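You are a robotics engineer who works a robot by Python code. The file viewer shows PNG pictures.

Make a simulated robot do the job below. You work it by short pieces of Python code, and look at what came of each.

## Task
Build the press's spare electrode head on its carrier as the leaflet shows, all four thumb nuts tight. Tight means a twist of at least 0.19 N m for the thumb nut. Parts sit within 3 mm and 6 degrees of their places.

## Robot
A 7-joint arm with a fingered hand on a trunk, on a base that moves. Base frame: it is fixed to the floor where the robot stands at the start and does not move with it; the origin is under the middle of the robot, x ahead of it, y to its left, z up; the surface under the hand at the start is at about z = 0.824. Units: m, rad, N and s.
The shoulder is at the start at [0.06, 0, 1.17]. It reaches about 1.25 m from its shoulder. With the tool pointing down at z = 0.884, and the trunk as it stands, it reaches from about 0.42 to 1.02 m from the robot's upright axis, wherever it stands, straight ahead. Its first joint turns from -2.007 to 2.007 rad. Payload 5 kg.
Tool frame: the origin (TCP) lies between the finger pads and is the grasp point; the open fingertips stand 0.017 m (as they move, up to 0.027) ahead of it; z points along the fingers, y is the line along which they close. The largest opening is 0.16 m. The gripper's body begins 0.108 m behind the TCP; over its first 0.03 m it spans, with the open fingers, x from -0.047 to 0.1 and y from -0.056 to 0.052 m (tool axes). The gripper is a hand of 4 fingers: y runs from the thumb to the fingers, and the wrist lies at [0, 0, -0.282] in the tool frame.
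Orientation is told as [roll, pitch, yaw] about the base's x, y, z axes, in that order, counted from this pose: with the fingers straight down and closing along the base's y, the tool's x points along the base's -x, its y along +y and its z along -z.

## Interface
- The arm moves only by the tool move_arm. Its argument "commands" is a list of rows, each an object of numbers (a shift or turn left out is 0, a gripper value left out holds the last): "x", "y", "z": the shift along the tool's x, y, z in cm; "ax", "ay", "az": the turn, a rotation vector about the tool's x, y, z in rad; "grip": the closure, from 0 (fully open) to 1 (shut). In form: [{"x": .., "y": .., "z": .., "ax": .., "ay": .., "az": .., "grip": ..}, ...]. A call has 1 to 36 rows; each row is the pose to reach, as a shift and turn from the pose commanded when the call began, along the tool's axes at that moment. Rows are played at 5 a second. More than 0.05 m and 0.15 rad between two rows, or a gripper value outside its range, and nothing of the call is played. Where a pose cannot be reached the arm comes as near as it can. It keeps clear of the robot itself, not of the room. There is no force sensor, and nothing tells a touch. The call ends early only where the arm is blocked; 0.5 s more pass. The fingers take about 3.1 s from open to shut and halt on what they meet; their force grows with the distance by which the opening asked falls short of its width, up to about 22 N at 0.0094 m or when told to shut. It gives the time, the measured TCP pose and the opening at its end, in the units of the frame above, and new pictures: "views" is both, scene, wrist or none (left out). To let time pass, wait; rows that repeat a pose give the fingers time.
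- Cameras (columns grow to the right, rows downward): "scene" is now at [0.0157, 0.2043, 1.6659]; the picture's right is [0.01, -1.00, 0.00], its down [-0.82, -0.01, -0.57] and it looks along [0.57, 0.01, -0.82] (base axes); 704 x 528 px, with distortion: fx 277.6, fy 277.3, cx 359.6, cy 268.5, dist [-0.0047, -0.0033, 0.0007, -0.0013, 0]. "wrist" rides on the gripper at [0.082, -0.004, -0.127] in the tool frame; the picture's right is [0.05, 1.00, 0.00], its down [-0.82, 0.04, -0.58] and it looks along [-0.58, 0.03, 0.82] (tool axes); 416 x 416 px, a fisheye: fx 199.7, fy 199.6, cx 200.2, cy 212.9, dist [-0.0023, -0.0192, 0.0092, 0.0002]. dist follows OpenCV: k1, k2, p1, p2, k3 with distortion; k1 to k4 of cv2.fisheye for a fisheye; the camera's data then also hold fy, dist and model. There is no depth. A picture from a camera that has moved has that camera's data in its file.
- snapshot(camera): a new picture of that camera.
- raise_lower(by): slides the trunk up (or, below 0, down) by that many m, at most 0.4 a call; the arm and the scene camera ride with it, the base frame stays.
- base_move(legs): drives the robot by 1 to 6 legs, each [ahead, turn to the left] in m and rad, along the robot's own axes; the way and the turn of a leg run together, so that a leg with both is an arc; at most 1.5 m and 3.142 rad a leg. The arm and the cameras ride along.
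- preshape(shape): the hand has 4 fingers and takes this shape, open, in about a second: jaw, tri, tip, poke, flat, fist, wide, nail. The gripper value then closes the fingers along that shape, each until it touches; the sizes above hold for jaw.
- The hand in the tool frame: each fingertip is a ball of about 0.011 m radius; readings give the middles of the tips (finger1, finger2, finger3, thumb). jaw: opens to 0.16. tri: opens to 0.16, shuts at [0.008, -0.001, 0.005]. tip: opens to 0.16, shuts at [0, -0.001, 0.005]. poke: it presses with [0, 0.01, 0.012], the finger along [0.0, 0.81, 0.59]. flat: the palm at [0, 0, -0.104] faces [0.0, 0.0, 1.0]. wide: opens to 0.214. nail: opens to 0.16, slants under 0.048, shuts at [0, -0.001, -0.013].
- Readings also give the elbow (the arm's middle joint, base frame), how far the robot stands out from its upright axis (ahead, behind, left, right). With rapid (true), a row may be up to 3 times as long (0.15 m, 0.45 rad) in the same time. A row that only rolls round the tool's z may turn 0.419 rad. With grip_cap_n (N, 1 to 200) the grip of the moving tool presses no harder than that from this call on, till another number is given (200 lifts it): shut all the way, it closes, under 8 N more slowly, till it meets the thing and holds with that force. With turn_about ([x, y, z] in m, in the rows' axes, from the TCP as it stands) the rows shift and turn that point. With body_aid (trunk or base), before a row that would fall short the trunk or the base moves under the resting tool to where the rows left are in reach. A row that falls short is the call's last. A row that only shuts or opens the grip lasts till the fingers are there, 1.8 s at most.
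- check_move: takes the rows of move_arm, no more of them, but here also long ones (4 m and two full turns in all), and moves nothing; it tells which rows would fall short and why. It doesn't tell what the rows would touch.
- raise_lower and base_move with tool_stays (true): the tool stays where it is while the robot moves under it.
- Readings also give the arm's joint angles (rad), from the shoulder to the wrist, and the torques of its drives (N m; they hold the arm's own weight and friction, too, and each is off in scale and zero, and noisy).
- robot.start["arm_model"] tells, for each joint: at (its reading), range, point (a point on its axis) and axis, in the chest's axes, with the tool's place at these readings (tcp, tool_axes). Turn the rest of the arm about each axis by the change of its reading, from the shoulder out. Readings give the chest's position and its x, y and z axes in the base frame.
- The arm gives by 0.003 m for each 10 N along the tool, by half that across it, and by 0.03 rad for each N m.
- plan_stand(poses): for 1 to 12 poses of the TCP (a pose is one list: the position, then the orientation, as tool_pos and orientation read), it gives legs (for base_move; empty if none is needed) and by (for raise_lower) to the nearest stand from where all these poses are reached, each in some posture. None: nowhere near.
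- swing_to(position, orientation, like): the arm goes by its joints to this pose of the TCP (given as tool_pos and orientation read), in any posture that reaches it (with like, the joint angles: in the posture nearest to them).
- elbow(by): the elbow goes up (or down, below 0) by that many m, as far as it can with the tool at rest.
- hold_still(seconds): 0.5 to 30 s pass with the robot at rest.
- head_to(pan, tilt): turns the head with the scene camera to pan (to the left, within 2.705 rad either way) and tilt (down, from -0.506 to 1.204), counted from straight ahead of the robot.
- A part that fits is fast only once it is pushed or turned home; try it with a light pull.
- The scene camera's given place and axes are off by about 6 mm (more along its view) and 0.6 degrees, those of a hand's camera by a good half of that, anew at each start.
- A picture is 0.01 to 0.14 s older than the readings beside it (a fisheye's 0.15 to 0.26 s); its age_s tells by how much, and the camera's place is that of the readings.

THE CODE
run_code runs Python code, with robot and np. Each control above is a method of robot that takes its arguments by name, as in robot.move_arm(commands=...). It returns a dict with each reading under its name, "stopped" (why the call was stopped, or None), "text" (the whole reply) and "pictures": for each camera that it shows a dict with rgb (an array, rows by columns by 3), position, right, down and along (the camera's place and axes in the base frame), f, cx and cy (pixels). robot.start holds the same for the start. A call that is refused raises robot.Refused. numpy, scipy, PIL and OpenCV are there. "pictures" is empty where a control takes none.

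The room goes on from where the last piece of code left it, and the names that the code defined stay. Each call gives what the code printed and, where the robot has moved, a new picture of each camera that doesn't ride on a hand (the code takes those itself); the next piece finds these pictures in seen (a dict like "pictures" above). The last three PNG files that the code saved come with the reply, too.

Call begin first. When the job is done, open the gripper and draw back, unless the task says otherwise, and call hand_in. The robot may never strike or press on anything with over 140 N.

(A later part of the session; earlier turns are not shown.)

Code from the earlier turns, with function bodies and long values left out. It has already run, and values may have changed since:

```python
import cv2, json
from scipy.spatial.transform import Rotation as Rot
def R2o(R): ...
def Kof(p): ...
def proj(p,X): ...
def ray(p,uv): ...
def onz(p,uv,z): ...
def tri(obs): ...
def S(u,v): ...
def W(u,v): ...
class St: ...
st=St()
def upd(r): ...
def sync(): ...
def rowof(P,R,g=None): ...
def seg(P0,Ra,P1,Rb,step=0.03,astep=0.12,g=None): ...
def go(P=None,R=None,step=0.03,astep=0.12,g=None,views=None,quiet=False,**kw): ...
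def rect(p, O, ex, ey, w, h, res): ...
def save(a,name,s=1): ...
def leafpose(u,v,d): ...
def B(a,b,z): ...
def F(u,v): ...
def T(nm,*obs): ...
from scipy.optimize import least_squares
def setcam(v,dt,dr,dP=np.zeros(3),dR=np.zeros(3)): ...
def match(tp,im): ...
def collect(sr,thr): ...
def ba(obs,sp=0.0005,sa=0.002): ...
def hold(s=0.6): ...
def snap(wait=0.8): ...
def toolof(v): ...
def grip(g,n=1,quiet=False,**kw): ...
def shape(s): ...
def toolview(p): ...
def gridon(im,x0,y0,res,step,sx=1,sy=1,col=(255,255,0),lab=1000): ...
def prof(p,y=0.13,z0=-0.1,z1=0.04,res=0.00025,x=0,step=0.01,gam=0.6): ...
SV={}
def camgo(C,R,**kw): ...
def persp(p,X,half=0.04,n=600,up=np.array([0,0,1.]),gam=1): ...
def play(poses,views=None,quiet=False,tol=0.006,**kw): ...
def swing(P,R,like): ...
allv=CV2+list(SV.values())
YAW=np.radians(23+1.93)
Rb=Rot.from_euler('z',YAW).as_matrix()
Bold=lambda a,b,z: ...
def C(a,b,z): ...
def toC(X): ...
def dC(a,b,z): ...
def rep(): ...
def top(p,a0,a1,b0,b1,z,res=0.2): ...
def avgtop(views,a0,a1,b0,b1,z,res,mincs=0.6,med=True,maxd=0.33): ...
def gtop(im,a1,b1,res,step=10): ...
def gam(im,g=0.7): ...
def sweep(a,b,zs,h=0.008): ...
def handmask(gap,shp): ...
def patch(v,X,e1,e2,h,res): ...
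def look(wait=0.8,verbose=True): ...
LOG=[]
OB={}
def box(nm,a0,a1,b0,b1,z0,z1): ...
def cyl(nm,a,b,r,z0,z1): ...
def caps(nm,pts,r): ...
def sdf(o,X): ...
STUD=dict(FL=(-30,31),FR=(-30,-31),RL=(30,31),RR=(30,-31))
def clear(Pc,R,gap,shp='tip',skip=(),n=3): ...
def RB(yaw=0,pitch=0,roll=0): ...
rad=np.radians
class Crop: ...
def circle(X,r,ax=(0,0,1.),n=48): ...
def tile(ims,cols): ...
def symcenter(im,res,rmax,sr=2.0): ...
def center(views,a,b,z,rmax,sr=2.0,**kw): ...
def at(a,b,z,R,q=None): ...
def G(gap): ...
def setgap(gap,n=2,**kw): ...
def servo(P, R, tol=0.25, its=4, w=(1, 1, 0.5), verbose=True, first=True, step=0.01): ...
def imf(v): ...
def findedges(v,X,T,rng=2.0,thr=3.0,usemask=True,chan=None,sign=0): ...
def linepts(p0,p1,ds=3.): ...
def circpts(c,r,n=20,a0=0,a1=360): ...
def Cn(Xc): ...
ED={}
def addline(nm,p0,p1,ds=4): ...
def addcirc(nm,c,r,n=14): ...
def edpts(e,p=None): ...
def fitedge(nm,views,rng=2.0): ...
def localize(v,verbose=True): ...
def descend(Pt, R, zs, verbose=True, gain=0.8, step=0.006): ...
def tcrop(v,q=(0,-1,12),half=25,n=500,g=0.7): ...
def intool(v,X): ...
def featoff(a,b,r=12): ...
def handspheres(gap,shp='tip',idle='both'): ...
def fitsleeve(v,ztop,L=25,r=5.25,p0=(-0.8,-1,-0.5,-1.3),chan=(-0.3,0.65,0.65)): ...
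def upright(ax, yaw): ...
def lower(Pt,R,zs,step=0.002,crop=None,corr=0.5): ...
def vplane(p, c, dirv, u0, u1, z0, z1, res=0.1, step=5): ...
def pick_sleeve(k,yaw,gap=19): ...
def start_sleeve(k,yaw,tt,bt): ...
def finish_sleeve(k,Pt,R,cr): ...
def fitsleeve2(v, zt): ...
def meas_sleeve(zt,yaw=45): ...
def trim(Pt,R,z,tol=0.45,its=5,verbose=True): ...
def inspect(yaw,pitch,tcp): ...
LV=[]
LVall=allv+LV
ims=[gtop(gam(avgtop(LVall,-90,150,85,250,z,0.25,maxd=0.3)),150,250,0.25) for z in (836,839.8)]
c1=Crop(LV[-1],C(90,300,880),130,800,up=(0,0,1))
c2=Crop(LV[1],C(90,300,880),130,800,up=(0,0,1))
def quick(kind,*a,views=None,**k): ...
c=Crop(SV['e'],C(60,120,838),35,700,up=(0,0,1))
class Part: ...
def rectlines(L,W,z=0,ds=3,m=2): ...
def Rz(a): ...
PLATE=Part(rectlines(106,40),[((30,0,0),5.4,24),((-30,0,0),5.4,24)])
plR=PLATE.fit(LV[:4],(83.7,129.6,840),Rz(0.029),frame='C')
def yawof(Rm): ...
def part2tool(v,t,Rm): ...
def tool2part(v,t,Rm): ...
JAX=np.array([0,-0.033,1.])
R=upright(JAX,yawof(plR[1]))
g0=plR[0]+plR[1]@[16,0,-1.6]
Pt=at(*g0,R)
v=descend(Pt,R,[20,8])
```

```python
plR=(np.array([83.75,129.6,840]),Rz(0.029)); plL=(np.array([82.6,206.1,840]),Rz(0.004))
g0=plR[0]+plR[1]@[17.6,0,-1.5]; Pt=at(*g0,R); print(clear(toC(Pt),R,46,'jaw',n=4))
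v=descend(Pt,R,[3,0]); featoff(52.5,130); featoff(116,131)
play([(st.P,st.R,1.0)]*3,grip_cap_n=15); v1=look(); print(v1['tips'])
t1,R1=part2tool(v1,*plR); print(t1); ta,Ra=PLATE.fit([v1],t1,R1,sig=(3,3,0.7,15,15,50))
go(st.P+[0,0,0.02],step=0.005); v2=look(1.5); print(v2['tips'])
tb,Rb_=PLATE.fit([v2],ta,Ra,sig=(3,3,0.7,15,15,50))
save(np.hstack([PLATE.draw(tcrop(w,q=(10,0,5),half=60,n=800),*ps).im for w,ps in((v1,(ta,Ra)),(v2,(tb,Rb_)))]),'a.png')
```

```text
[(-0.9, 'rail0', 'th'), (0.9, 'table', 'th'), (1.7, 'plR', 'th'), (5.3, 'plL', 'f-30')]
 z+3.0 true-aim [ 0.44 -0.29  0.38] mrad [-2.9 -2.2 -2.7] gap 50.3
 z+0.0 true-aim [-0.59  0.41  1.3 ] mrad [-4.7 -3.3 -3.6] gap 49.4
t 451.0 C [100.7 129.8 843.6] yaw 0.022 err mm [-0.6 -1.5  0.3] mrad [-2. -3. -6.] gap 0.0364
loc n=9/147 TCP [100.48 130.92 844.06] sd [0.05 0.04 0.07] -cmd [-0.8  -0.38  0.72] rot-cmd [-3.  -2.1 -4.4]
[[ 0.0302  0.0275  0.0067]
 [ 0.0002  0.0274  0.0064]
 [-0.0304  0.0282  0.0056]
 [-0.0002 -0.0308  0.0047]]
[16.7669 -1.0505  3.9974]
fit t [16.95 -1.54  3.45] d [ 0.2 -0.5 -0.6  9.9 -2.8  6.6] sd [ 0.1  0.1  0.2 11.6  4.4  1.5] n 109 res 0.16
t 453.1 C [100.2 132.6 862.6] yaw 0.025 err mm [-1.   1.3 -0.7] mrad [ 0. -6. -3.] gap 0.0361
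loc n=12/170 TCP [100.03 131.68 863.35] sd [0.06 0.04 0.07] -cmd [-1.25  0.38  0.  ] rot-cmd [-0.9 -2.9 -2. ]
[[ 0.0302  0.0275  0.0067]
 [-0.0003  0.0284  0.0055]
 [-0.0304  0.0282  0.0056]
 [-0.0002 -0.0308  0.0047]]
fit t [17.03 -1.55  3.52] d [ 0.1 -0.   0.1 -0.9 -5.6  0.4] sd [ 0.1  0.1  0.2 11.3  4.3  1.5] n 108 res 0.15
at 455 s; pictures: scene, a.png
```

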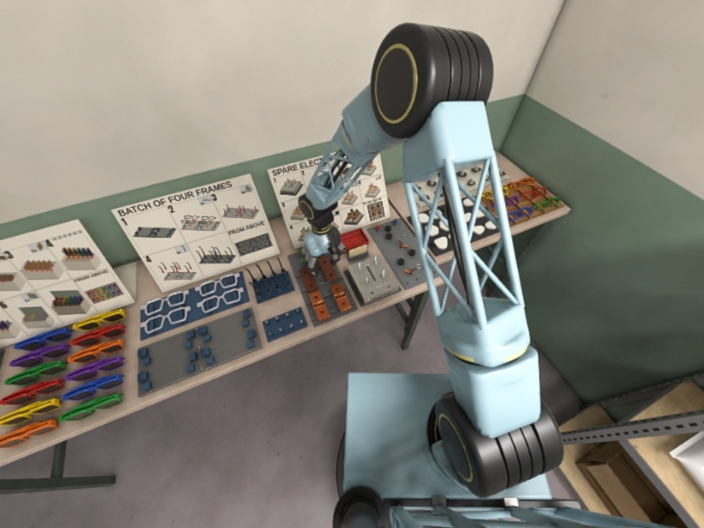

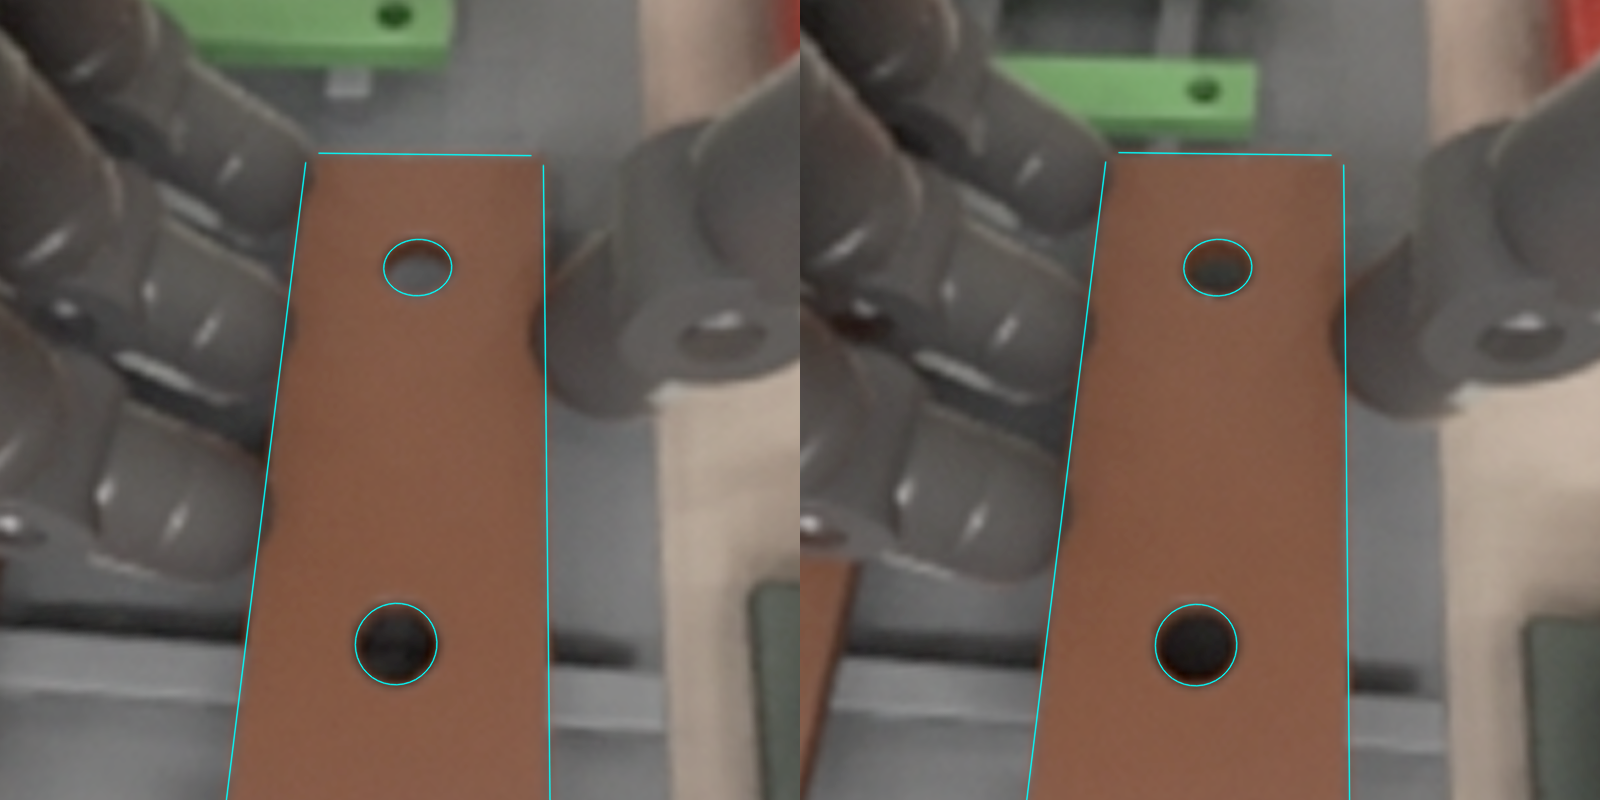

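```python
OB.pop('plR')
def posefor(t,Rm,tgt,Rt=np.eye(3)):
    R=Rb@Rt@Rm.T; return Cn(np.array(tgt,float))-R@t/1000,R
def avgR(*Rs): return Rot.from_matrix(np.array(Rs)).mean().as_matrix()
def mixR(Rtilt,Ryaw):
    # tilt of the first, yaw of the second (tool frame poses)
    d=Rot.from_matrix(Rtilt.T@Ryaw).as_rotvec(); return Rtilt@Rz(d[2])
th,Rh=np.array([16.85,-1.55,3.8]),mixR(avgR(R1,Rb_),Rb_)
Pt,R=posefor(th,Rh,(0,31,892)); print(R2o(R)-[0,0,YAW])
print(clear(toC(Pt)-[0,0,17],R,44,'jaw',n=4))
go(np.r_[st.P[:2],0.945],step=0.02); go(Pt+[0,0,0.045],R); v=look()
def descendR(Pt,R,zs,step=0.005):
    # as descend, but also takes out the turn about the upright
    v=LOG[-1]
    for z in zs:
        off=v['Pt']-v['Pc']; ro=Rot.from_matrix(v['Rt']@v['Rc'].T).as_rotvec()
        go(Pt+np.array([0,0,z/1000])-off*np.array([.7,.7,0.5]),Rot.from_rotvec(-ro*[.5,.5,0.8]).as_matrix()@R,step=step,quiet=True)
        v=look(verbose=False); e=(v['Pt']-Pt)@Rb*1000
        print(' z+%.1f true-aim'%z,np.round(e-[0,0,z],2),'mrad',np.round(Rot.from_matrix(v['Rt']@R.T).as_rotvec()@Rb*1000,1),'gap %.1f'%v['gap'])
    return v
v=descendR(Pt,R,[26,14,2]); v=trim(Pt,R,2)
tc,Rc_=PLATE.fit([v],th,Rh,sig=(3,3,0.3,10,10,50)); print(tool2part(v,tc,Rc_)[0],yawof(tool2part(v,tc,Rc_)[1]))
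def holes(v,t,Rm,ks,z=886.3,half=11,n=450,r=5.25):
    ims=[]
    for k in ks:
        c=Crop(v,C(*STUD[k],z+4),half,n); ims.append(c.raw); c.circ(C(*STUD[k],z),r); ims.append(c.im)
    return ims
save(tile(holes(v,tc,Rc_,['FL','RL']),4),'a.png')
```

```text
[0.0344 0.002  0.0015]
[(0.4, 'studRR', 'th'), (1.1, 'carrier', 'th'), (7.5, 'slRR', 'th'), (18.4, 'slRL', 'th')]
t 455.9 C [101.2 131.4 946.1] yaw 0.025 err mm [-0.1  0.1  1.1] mrad [-2. -6. -3.] gap 0.0361
t 457.4 C [ 16.1  31.1 940.6] yaw 0.001 err mm [-0.7 -1.3 -0.2] mrad [-1. -3. -1.] gap 0.0361
loc n=12/298 TCP [ 15.81  31.81 939.95] sd [0.08 0.08 0.1 ] -cmd [-1.04 -0.63 -0.87] rot-cmd [-6.2 -0.8 -0.3]
 z+26.0 true-aim [ 0.73 -0.11  0.72] mrad [ 2.6 -3.7 -0.8] gap 36.1
 z+14.0 true-aim [0.01 0.66 0.34] mrad [ 2.3 -3.5 -0.4] gap 36.1
 z+2.0 true-aim [-0.24 -0.75  0.9 ] mrad [-5.1 -0.1 -0.7] gap 36.1
  trim by [ 0.14  0.45 -0.27] -> [-0.21 -0.73  0.86]
  trim by [ 0.13  0.44 -0.26] -> [-0.   -0.71 -0.43]
  trim by [0.   0.42 0.13] -> [0.6  0.34 0.33]
  trim by [-0.36 -0.2  -0.1 ] -> [0.54 0.33 0.33]
  trim by [-0.32 -0.2  -0.1 ] -> [-0.64 -0.19  0.17]
fit t [17.   -1.59  3.83] d [ 0.2 -0.   0.   5.1 -4.4 -2.7] sd [0.1 0.1 0.2 8.6 4.  1.7] n 100 res 0.24
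[ -0.7975  30.7757 894.1487] 0.0015749132086371584
at 468 s; pictures: scene, a.png
```

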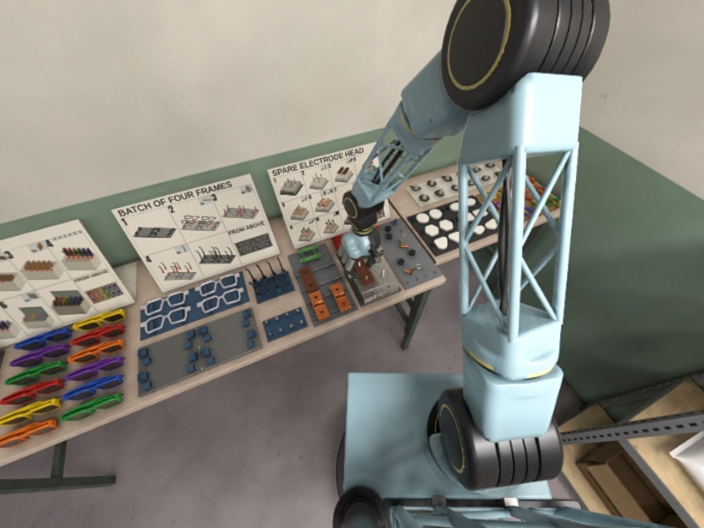

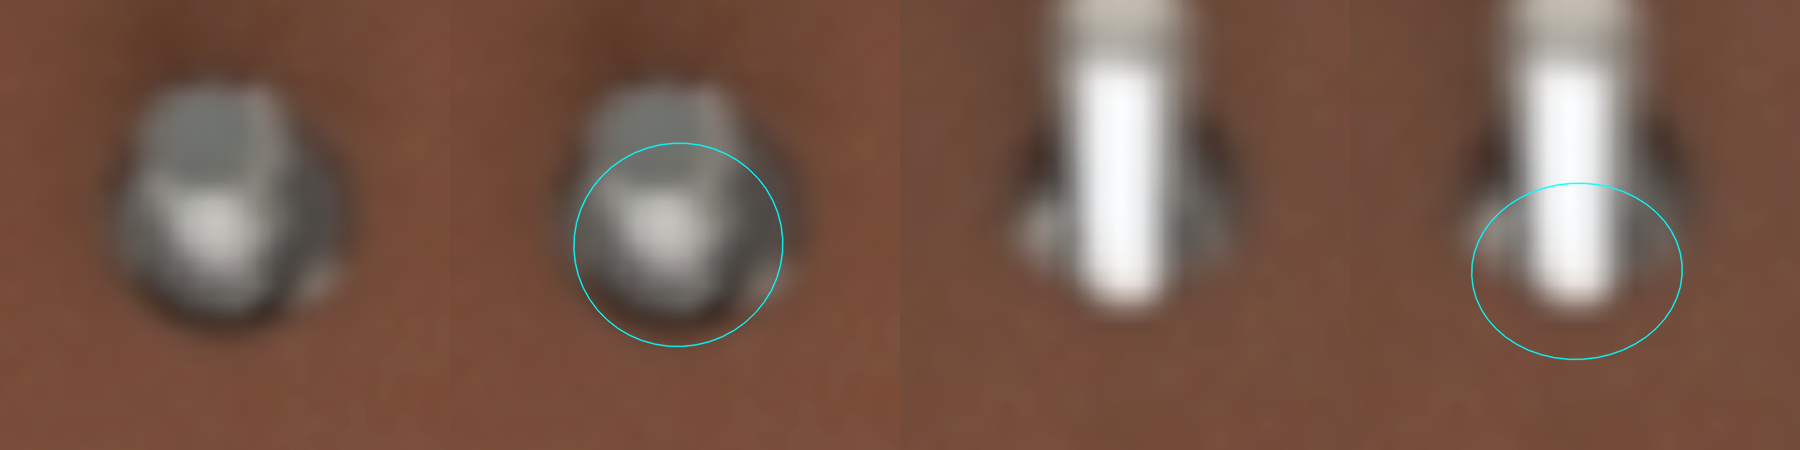

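```python
def crP(v):
    tc,Rc_=PLATE.fit([v],th,Rh,sig=(3,3,1.5,30,30,50),verbose=False); t_,R_=tool2part(v,tc,Rc_)
    print('      in hand',np.round(tc-th,2),'part',np.round(t_,2),'rot',np.round(Rot.from_matrix(R_).as_rotvec()*1000))
    return tcrop(v,q=(15,0,5),half=45,n=500).im
ims=lower(Pt,R,[-1,-3,-5],step=0.001,crop=crP); save(tile(ims,3),'a.png')
```

```text
cmd z-1.0 true [-0.23  0.11 -0.88] dz 0.12 mrad [-5.   0.  -0.9] gap 36.1 tq [-31.4, -9.74, -0.29]
      in hand [ 0.32  0.11 -0.4 ] part [ -0.55  31.21 891.53] rot [-27.  -1.   4.]
 cmd z-3.0 true [-0.48 -0.69 -2.32] dz 0.68 mrad [-5.  -0.6 -0.9] gap 36.1 tq [-31.42, -9.07, -0.36]
      in hand [ 0.27 -0.04 -0.05] part [ -0.76  30.27 889.73] rot [-25.  -3.   1.]
 cmd z-5.0 true [-0.02 -0.03 -4.39] dz 0.61 mrad [-5.1  0.3 -1.3] gap 36.1 tq [-32.48, -9.62, -0.31]
      in hand [ 0.25  0.06 -0.28] part [ -0.27  31.03 887.9 ] rot [-29.   2.   2.]
at 472 s; pictures: scene, a.png
```

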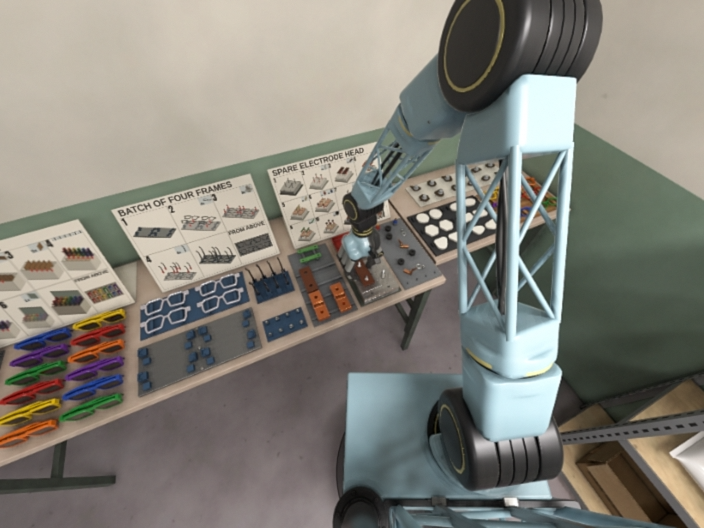

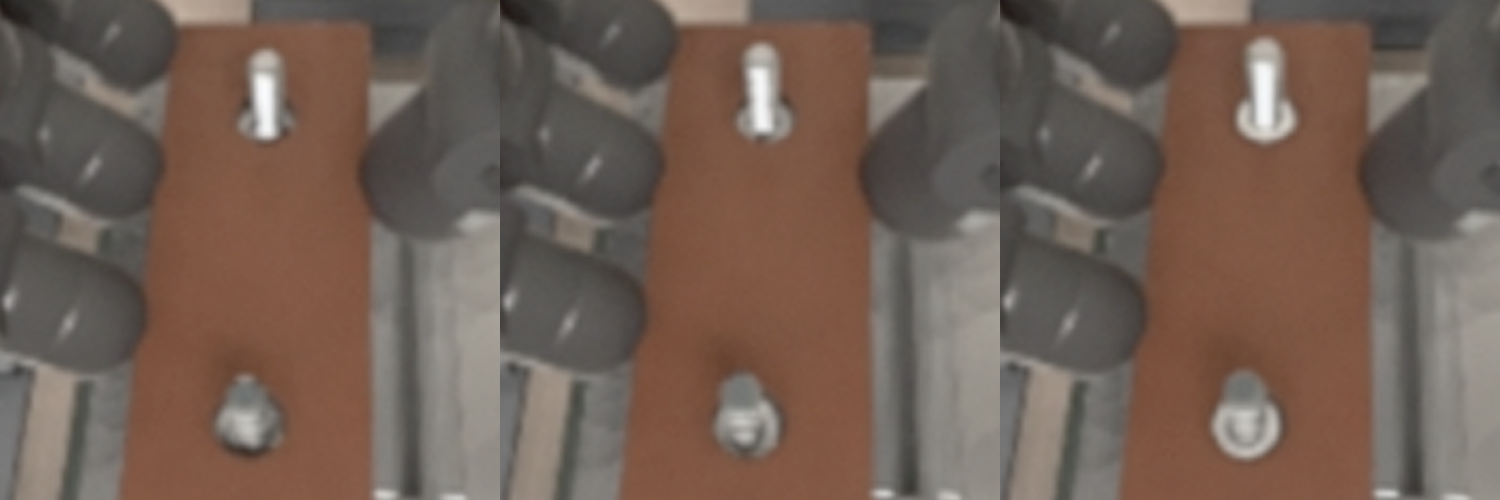

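```python
ims=lower(Pt,R,[-9,-14],step=0.0015,crop=crP)
setgap(44,3); v=look(); ims.append(tcrop(v,q=(15,0,5),half=45,n=500).im)
go(st.P+[0,0,0.055],step=0.008); v=look()
save(tile(ims,3),'a.png')
print(PLATE.fit([v],(0,31,866),np.eye(3),sig=(1,1,5,10,50,20),frame='C'))
save(Crop(v,C(0,15,870),70,900).im,'b.png')
```

```text
cmd z-9.0 true [ 0.11  0.29 -8.62] dz 0.38 mrad [-4.7  0.2 -0.8] gap 36.3 tq [-31.98, -9.05, -0.27]
      in hand [-0.62 -0.01  0.18] part [  0.73  31.29 883.21] rot [-27.  11.   0.]
 cmd z-14.0 true [ -0.8   -0.06 -14.14] dz -0.14 mrad [-5.4  0.1 -1. ] gap 36.3 tq [-31.95, -8.67, -0.3]
      in hand [ 0.02  0.03 -0.05] part [ -0.82  30.96 877.92] rot [-24.  -2.   1.]
gap 0.0436 [[0.0302, 0.032, 0.0062], [-0.0001, 0.0331, 0.0071], [-0.0296, 0.032, 0.0056], [0.0005, -0.0347, 0.004]]
loc n=7/264 TCP [ 16.08  32.36 881.75] sd [0.05 0.05 0.08] -cmd [-1.   -1.05 -0.07] rot-cmd [-4.5 -2.3 -1.9]
t 479.9 C [ 17.9  33.1 936.9] yaw -0.000 err mm [ 0.9 -0.3  0.1] mrad [-4. -3. -3.] gap 0.0436
loc n=13/318 TCP [ 16.99  32.77 936.96] sd [0.07 0.08 0.1 ] -cmd [-0.09 -0.65  0.15] rot-cmd [-4.6 -2.8 -1.7]
fit t [  0.78  31.25 865.78] d [  0.8   0.2  -0.2   1.3  -2.  -14.4] sd [0.2 0.1 0.5 9.3 8.7 1.7] n 134 res 0.17
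(array([  0.7799,  31.2485, 865.7797]), array([[ 0.9999,  0.0144, -0.002 ],
       [-0.0144,  0.9999, -0.0012],
       [ 0.002 ,  0.0013,  1.    ]]))
at 481 s; pictures: scene, a.png, b.png
```

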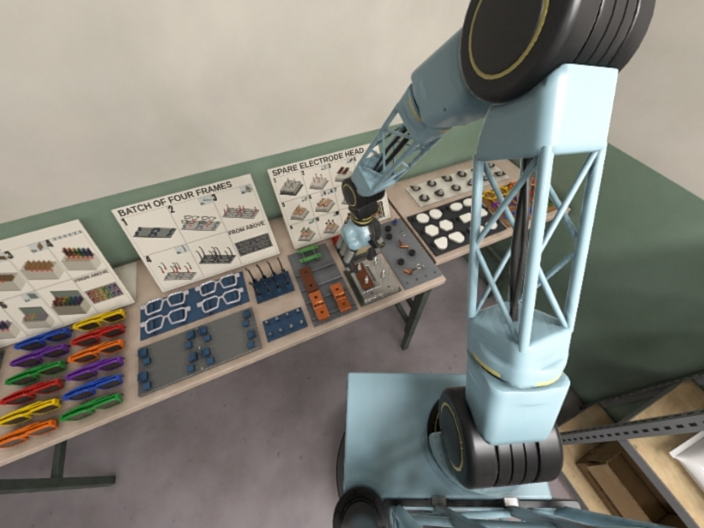

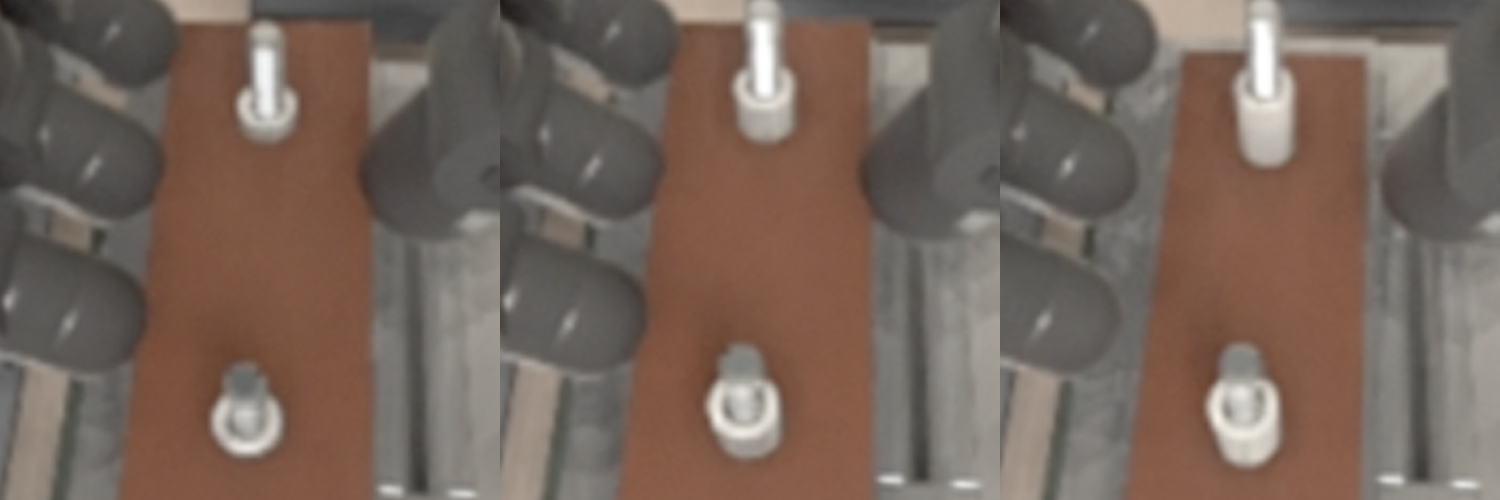

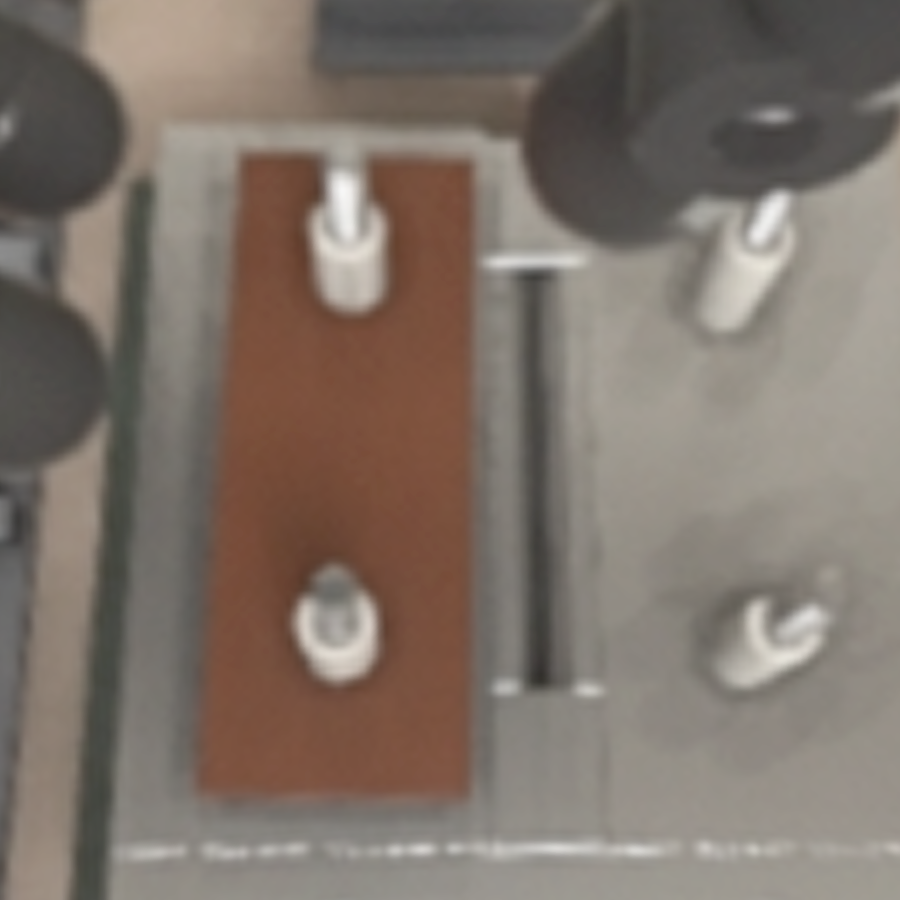

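```python
box('plateL',-53,53,11,51,861,865.5)
for yw,a_ in((0,17),(-180,-17)): print(yw,clear((a_,-31+(1.5 if yw==0 else -1.5),882),upright(JAX,rad(yw)),44,'jaw',n=3))
go(np.r_[st.P[:2],0.97],step=0.02); R=upright((0,-0.015,1),0.0)
go(at(101.3,150,960,R),R); setgap(125,3); v=look(); save(prof(v,z0=-0.12),'a.png')
print(clear(toC(at(101.3,167,840,R)),R,125,'jaw',n=8))
```

```text
0 [(1.0, 'studRL', 'f0'), (3.1, 'plateL', 'f-30'), (4.3, 'studFL', 'f30')]
-180 [(1.8, 'studFL', 'th'), (3.2, 'plateL', 'th'), (4.4, 'carrier', 'th')]
t 481.4 C [ 15.4  31.5 972. ] yaw -0.000 err mm [-1.6 -1.9  2. ] mrad [-4. -5. -3.] gap 0.0436
t 482.9 C [101.1 151.6 964.7] yaw -0.001 err mm [-0.2  0.7 -0.3] mrad [-4.  5. -1.] gap 0.0435
gap 0.1232 [[0.03, 0.0715, 0.0072], [0.0, 0.0735, 0.0058], [-0.0304, 0.0732, 0.0071], [-0.0005, -0.0753, 0.0041]]
loc n=29/324 TCP [100.66 151.2  965.91] sd [0.11 0.07 0.08] -cmd [-0.64  0.28  0.9 ] rot-cmd [0.1 4.5 1. ]
[(0.7, 'rail0', 'th'), (2.4, 'table', 'th'), (3.8, 'plL', 'f-30'), (7.8, 'rail1', 'f30'), (13.1, 'thold141', 'f-30'), (13.5, 'thold85', 'f30'), (15.4, 'temple141', 'f-30'), (16.8, 'temple85', 'f30')]
at 486 s; pictures: scene, a.png
```

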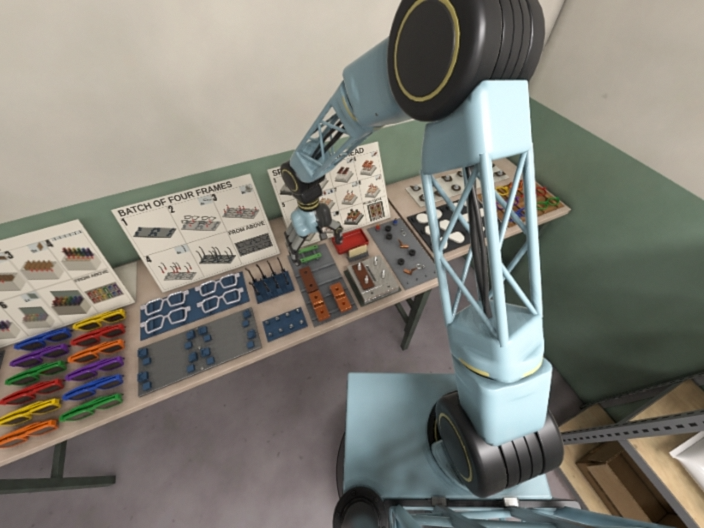

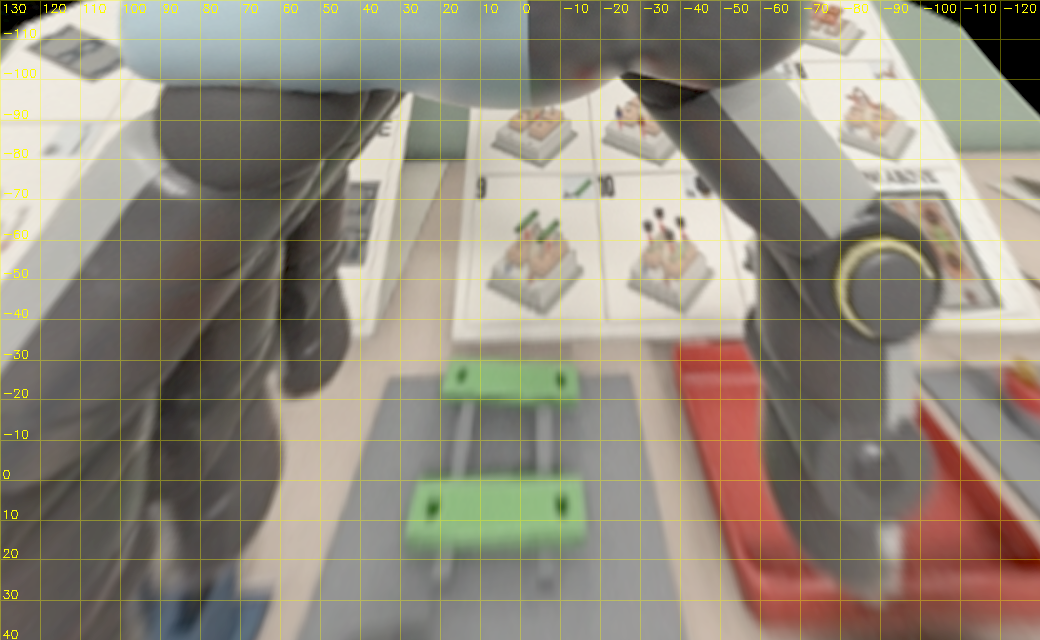

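```python
Pt=at(101.3,167.5,840,R); go(Pt+[0,0,0.03],R,step=0.015); look(); v=descend(Pt,R,[12,4,0])
featoff(52.3,206.4); featoff(115,208); featoff(116.6,183.2)
P0=st.P.copy(); rows=[]
for k in range(1,15):
    gp=125-k*(125-56)/14; rows.append((P0-dC(0,(125-gp)/2*0.95,0),st.R,G(gp)))
play(rows+[rows[-1]]*2); v=look()
p0=PLATE.fit([v],(82.6,toC(v['Pt'])[1]+28-20,840),np.eye(3),sig=(4,4,0.3,5,5,80),rngs=(4,2.5,1.25),frame='C')
save(np.hstack([PLATE.draw(tcrop(v,q=(10,0,5),half=70,n=832),*part2tool(v,*p0)).im,cv2.resize(v['rgb'][::-1,::-1],None,fx=2,fy=2)]),'a.png')
```

```text
t 487.9 C [100.7 168.5 875.8] yaw 0.003 err mm [-0.6  0.1  0.8] mrad [-0.  3.  3.] gap 0.1233
loc n=17/176 TCP [100.   168.54 875.21] sd [0.06 0.05 0.08] -cmd [-1.3   0.12  0.19] rot-cmd [0.5 3.8 1.6]
 z+12.0 true-aim [-0.09 -0.59 -0.81] mrad [-0.3  4.7  1.6] gap 123.3
 z+4.0 true-aim [-0.02  1.03  0.54] mrad [-0.4  4.4  1.4] gap 123.3
 z+0.0 true-aim [ 0.06 -1.13  0.39] mrad [-1.1  4.9  0.1] gap 123.3
t 497.2 C [101.4 134.6 844.7] yaw 0.001 err mm [-1.3 -0.5 -0.2] mrad [-1.  1.  1.] gap 0.0538
loc n=9/146 TCP [101.17 134.65 844.97] sd [0.06 0.04 0.06] -cmd [-1.53 -0.44  0.05] rot-cmd [-0.5  4.7  1.3]
fit t [ 81.4  139.53 840.02] d [ -1.2  -3.1   0.   -0.4  -1.6 -29.6] sd [0.1 0.  0.2 4.6 3.1 1.3] n 131 res 0.16
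at 498 s; pictures: scene, a.png
```

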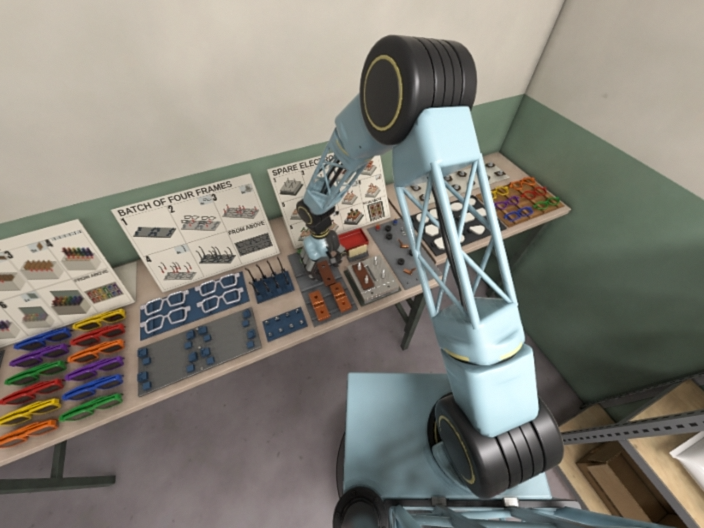

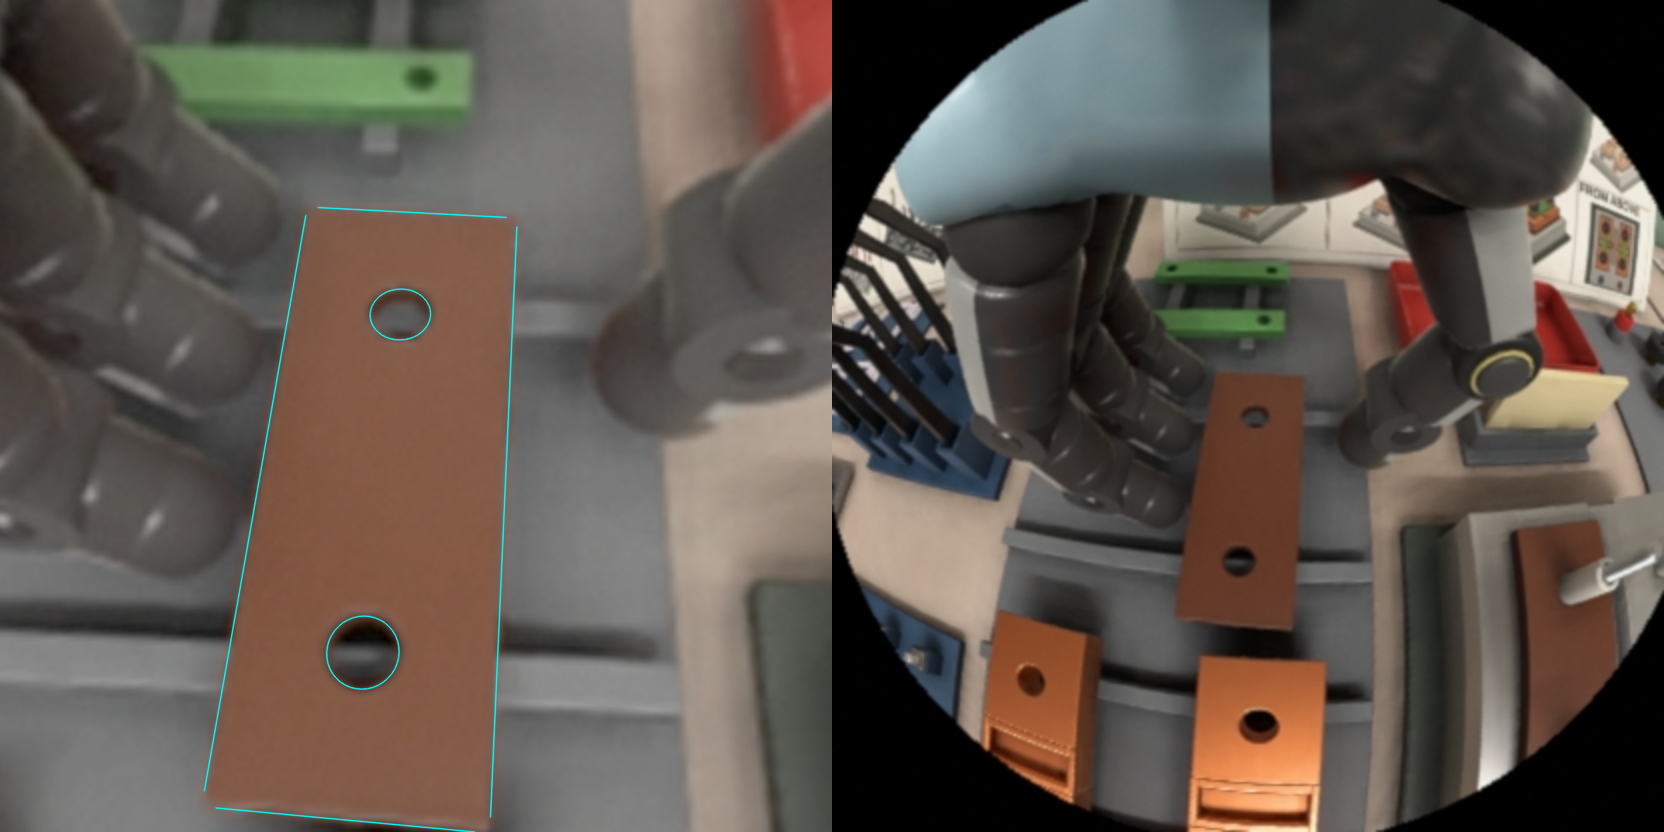

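```python
plL=(np.array([81.4,139.5,840]),Rz(-0.0296)); box('plL',28,135,118,161,834,840)
go(st.P+[0,0,0.025],step=0.008)
R=upright(JAX,-0.0296); g0=plL[0]+plL[1]@[-17,0,-1.2]; Pt=at(*g0,R); print(g0,clear(toC(Pt),R,50,'jaw',n=6))
go(Pt+[0,0,0.025],R,g=G(50)); look(); v=descend(Pt,R,[10,4,0])
play([(st.P,st.R,1.0)]*3,grip_cap_n=15); v1=look(); print(v1['tips'])
t1,R1=part2tool(v1,*plL); print(t1); ta,Ra=PLATE.fit([v1],t1,R1,sig=(3,3,0.3,10,10,50))
go(st.P+[0,0,0.02],step=0.005); v2=look(1.5)
tb,Rb_=PLATE.fit([v2],ta,Ra,sig=(3,3,0.3,10,10,50))
save(np.hstack([PLATE.draw(tcrop(w,q=(0,0,5),half=60,n=800),*ps).im for w,ps in((v1,(ta,Ra)),(v2,(tb,Rb_)))]),'a.png')
```

```text
t 499.1 C [103.3 133.8 870.7] yaw 0.001 err mm [ 0.6 -1.3  0.8] mrad [-1.  1.  1.] gap 0.0557
[ 64.4074 140.0031 838.8   ] [(-0.6, 'rail1', 'th'), (1.1, 'table', 'th'), (2.8, 'plL', 'th'), (6.1, 'rail0', 'f-30'), (6.6, 'blL', 'f30'), (12.6, 'carrier', 'th')]
t 500.0 C [ 62.5 138.5 869.6] yaw -0.031 err mm [-1.9 -2.4  0.8] mrad [-2. -7. -2.] gap 0.0494
loc n=6/225 TCP [ 63.38 138.81 869.04] sd [0.06 0.05 0.09] -cmd [-1.05 -2.03  0.21] rot-cmd [-1.2 -3.2 -1.4]
 z+10.0 true-aim [0.85 1.12 0.33] mrad [-2.3 -1.9 -1.7] gap 49.7
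 z+4.0 true-aim [ 0.8   0.63 -0.4 ] mrad [-2.2 -1.6 -2. ] gap 49.7
 z+0.0 true-aim [0.15 0.32 0.25] mrad [-2.3 -1.3 -0.7] gap 49.8
t 507.2 C [ 64.7 141.3 844. ] yaw -0.031 err mm [0.8 0.2 0.1] mrad [-1. -3. -2.] gap 0.0348
loc n=6/177 TCP [ 64.54 141.25 844.07] sd [0.05 0.05 0.07] -cmd [0.7  0.13 0.14] rot-cmd [-1.4 -2.1 -0.7]
[[ 0.0304  0.027   0.0062]
 [-0.0007  0.0282  0.0063]
 [-0.0299  0.0277  0.0061]
 [-0.0003 -0.0311  0.0043]]
[-16.8974  -1.3653   4.0609]
fit t [-17.24  -1.21   3.94] d [ -0.3   0.2  -0.1  -2.8  -1.5 -15.3] sd [0.2 0.1 0.2 8.4 3.5 1.7] n 109 res 0.20
t 509.2 C [ 63.8 140.9 864. ] yaw -0.033 err mm [ 0.  -0.2  0.1] mrad [-1. -3. -4.] gap 0.0357
loc n=6/227 TCP [ 63.51 140.69 863.37] sd [0.06 0.06 0.08] -cmd [-0.33 -0.43 -0.55] rot-cmd [-2.  -2.  -1.5]
fit t [-17.16  -1.26   4.02] d [ 0.1 -0.1  0.1 -1.8 11.5 -0.8] sd [0.2 0.1 0.2 7.6 3.2 1.6] n 108 res 0.14
at 511 s; pictures: scene, a.png
```

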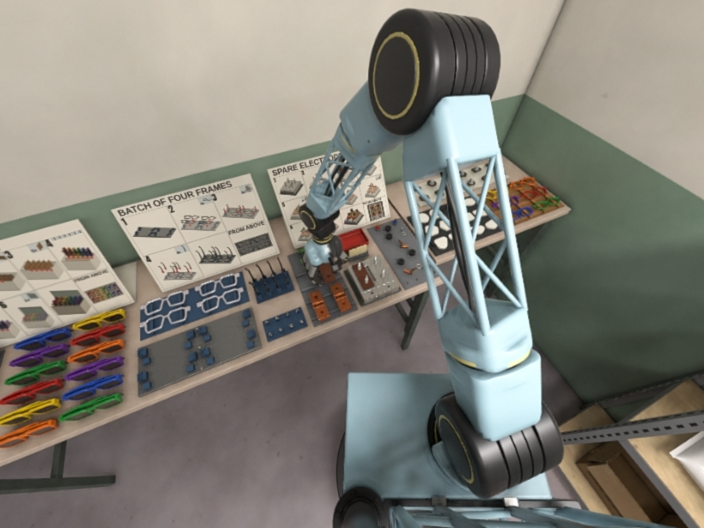

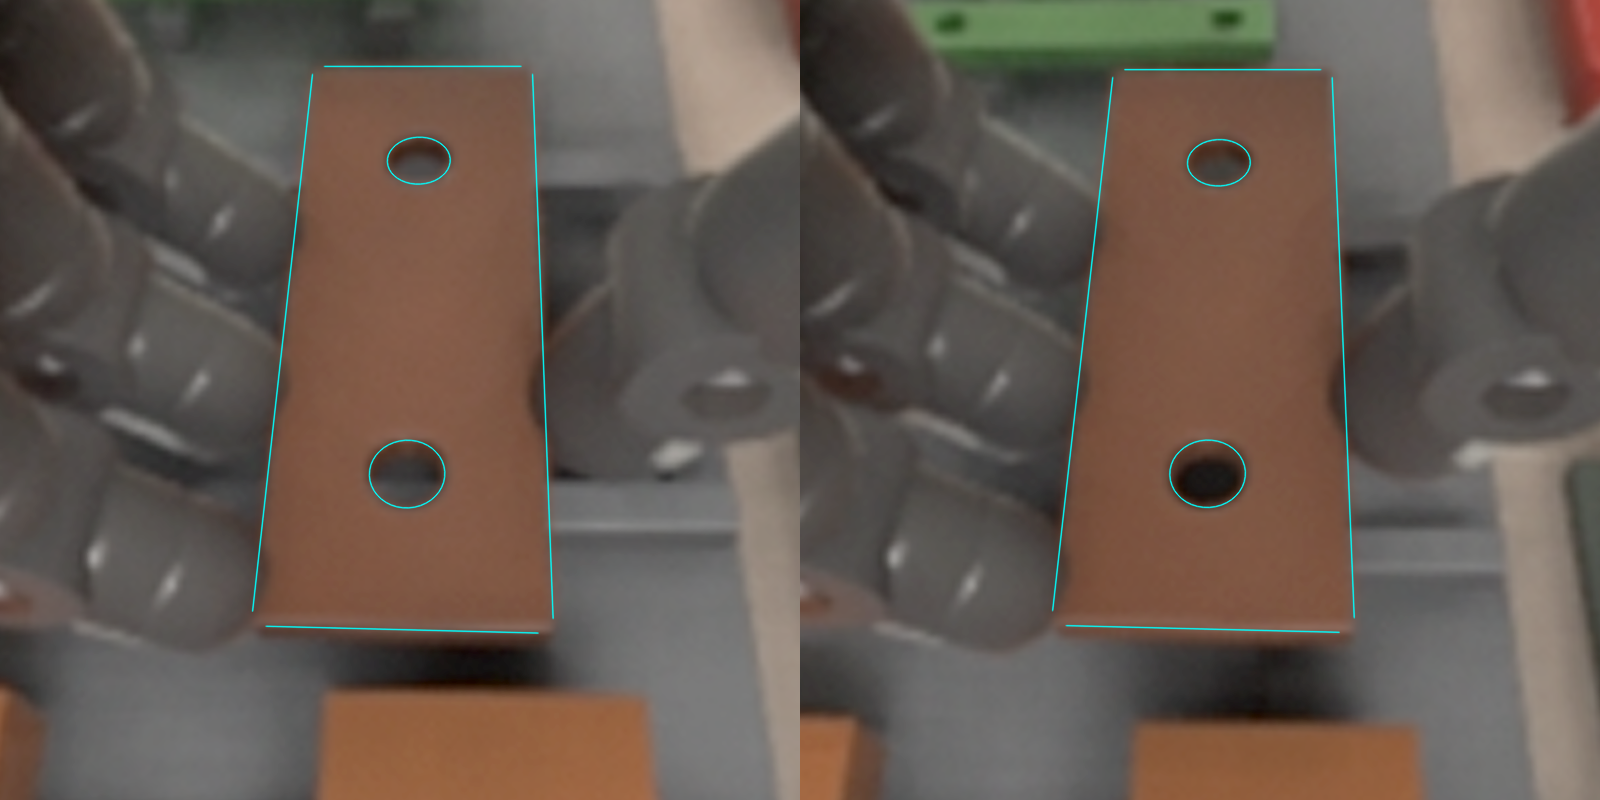

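```python
OB.pop('plL'); ED['slotL']['on']=ED['slotR']['on']=False
th,Rh=tb,Rb_
Pt,R=posefor(th,Rh,(0,-31,892)); print(R2o(R)-[0,0,YAW])
print(clear(toC(Pt)-[0,0,12],R,43,'jaw',n=4))
go(np.r_[st.P[:2],0.945],step=0.02); go(Pt+[0,0,0.045],R); v=look()
v=descendR(Pt,R,[26,14,2]); v=trim(Pt,R,2)
crP(v)
ims=lower(Pt,R,[-1,-3,-5],step=0.001,crop=crP); save(tile(ims,3),'a.png')
```

```text
[ 0.0271 -0.0116 -0.017 ]
[(1.9, 'studFL', 'f0'), (4.2, 'plateL', 'f30'), (4.9, 'studRL', 'f-30'), (6.4, 'carrier', 'f30')]
t 512.1 C [ 64.  140.5 943.4] yaw -0.031 err mm [ 0.2 -0.6 -1.6] mrad [ 2.  2. -2.] gap 0.0357
t 513.9 C [-17.2 -30.8 940.1] yaw -0.019 err mm [-0.  -1.3 -0.8] mrad [-2. -0. -2.] gap 0.0354
loc n=10/236 TCP [-16.82 -30.19 941.19] sd [0.08 0.09 0.13] -cmd [ 0.36 -0.63  0.34] rot-cmd [-4.5 -0.1 -3.2]
 z+26.0 true-aim [ 0.61  0.28 -0.09] mrad [ 2.5 -3.4  5.3] gap 35.5
 z+14.0 true-aim [-0.55 -1.14  0.06] mrad [-0.9 -1.9 -0.5] gap 35.5
 z+2.0 true-aim [-0.19  0.49 -0.1 ] mrad [-1.3 -2.2 -0.6] gap 35.5
  trim by [ 0.11 -0.3   0.03] -> [-0.16  0.5  -0.09]
  trim by [ 0.1  -0.3   0.03] -> [ 0.4  -0.78  0.67]
  trim by [-0.24  0.47 -0.2 ] -> [-0.13 -0.17  0.17]
      in hand [ 1.65 -0.06 -1.29] part [ -1.78 -31.24 895.48] rot [-10. -10.  -7.]
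 cmd z-1.0 true [ 0.18 -0.14 -0.33] dz 0.67 mrad [-0.8 -2.4 -0.4] gap 34.6 tq [-28.02, -8.61, -0.38]
      in hand [ 1.47 -0.07 -1.08] part [ -1.3  -31.22 892.78] rot [-9. -8. -5.]
 cmd z-3.0 true [ 0.44 -0.11 -1.07] dz 1.93 mrad [-0.9 -1.7 -0.1] gap 34.6 tq [-26.33, -7.1, -0.42]
      in hand [ 1.57 -0.11 -1.25] part [ -1.15 -31.24 892.19] rot [17. 16. -2.]
held up
at 526 s; pictures: scene, a.png
```

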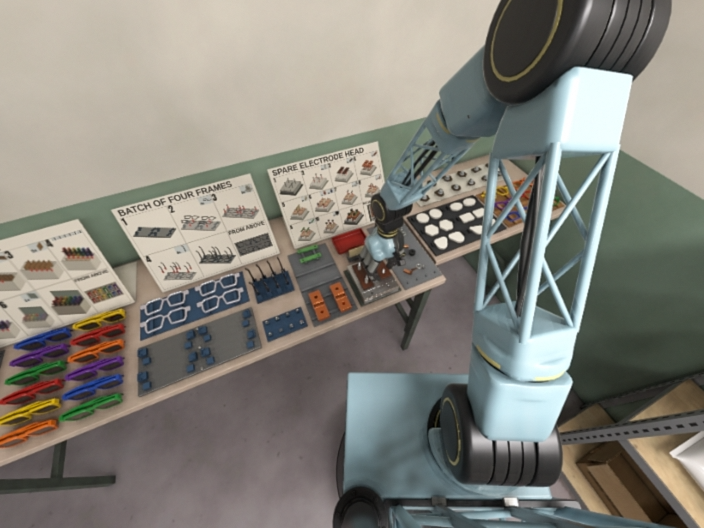

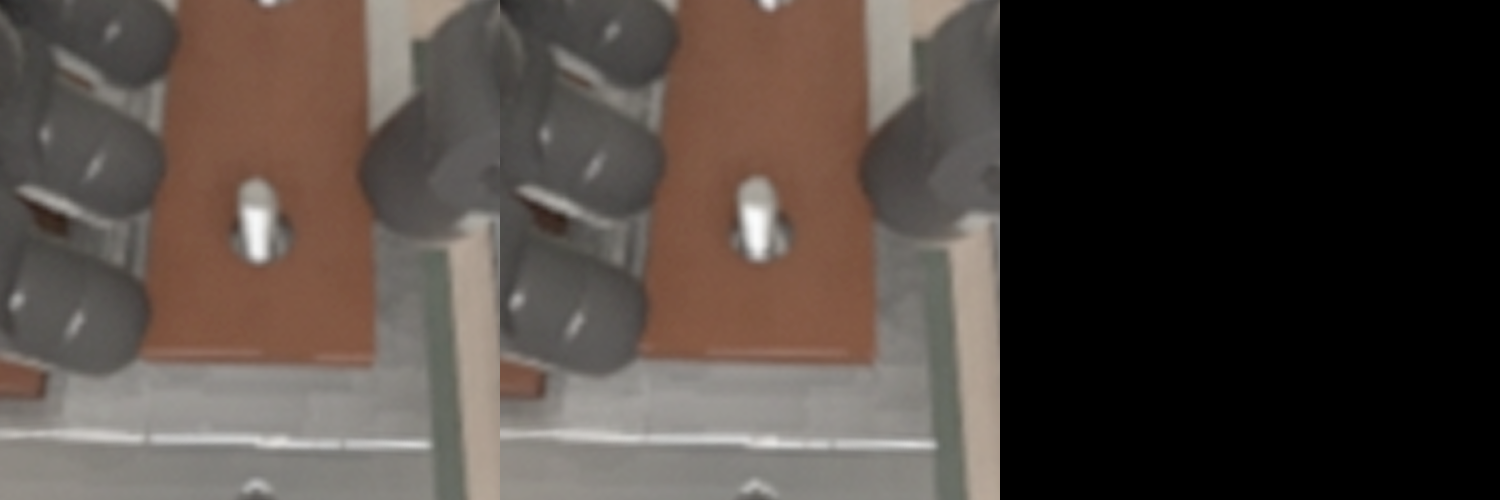

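```python
v=LOG[-1]; t_,R_=tool2part(v,th,Rh); print(t_)
ims=[]
for k,s in (('FR',-30),('RR',30)):
    c=Crop(v,C(*STUD[k],890),11,450); ims.append(c.raw); c.circ(C(*STUD[k],886.3),5.25).circ(Cn(t_+R_@[s,0,0]),5.5,(255,255,0)); ims.append(c.im)
save(tile(ims,4),'a.png')
c=PLATE.draw(tcrop(v,q=(0,0,5),half=55,n=900),th,Rh); save(c.im,'b.png')
w=LV[0]
for k in STUD:
    print(k,quick('c',(*STUD[k],886.3),5.3,24,views=[LOG[i] for i in range(len(LOG)) if any(LOG[i] is u for u in LV[:4])]+[x_ for x_ in LOG if abs(x_['gap']-159.6)<1 and x_['q'][5]<0]))
```

```text
[  0.4463 -31.1183 890.9561]
FL (array([-30.37,  31.44, 886.48,   5.25]), np.float64(0.24))
FR (array([-30.31, -30.63, 885.99,   5.32]), np.float64(0.27))
RL (array([ 30.11,  31.29, 885.98,   5.39]), np.float64(0.25))
RR (array([ 29.29, -31.43, 886.12,   5.47]), np.float64(0.25))
at 526 s; pictures: a.png, b.png
```

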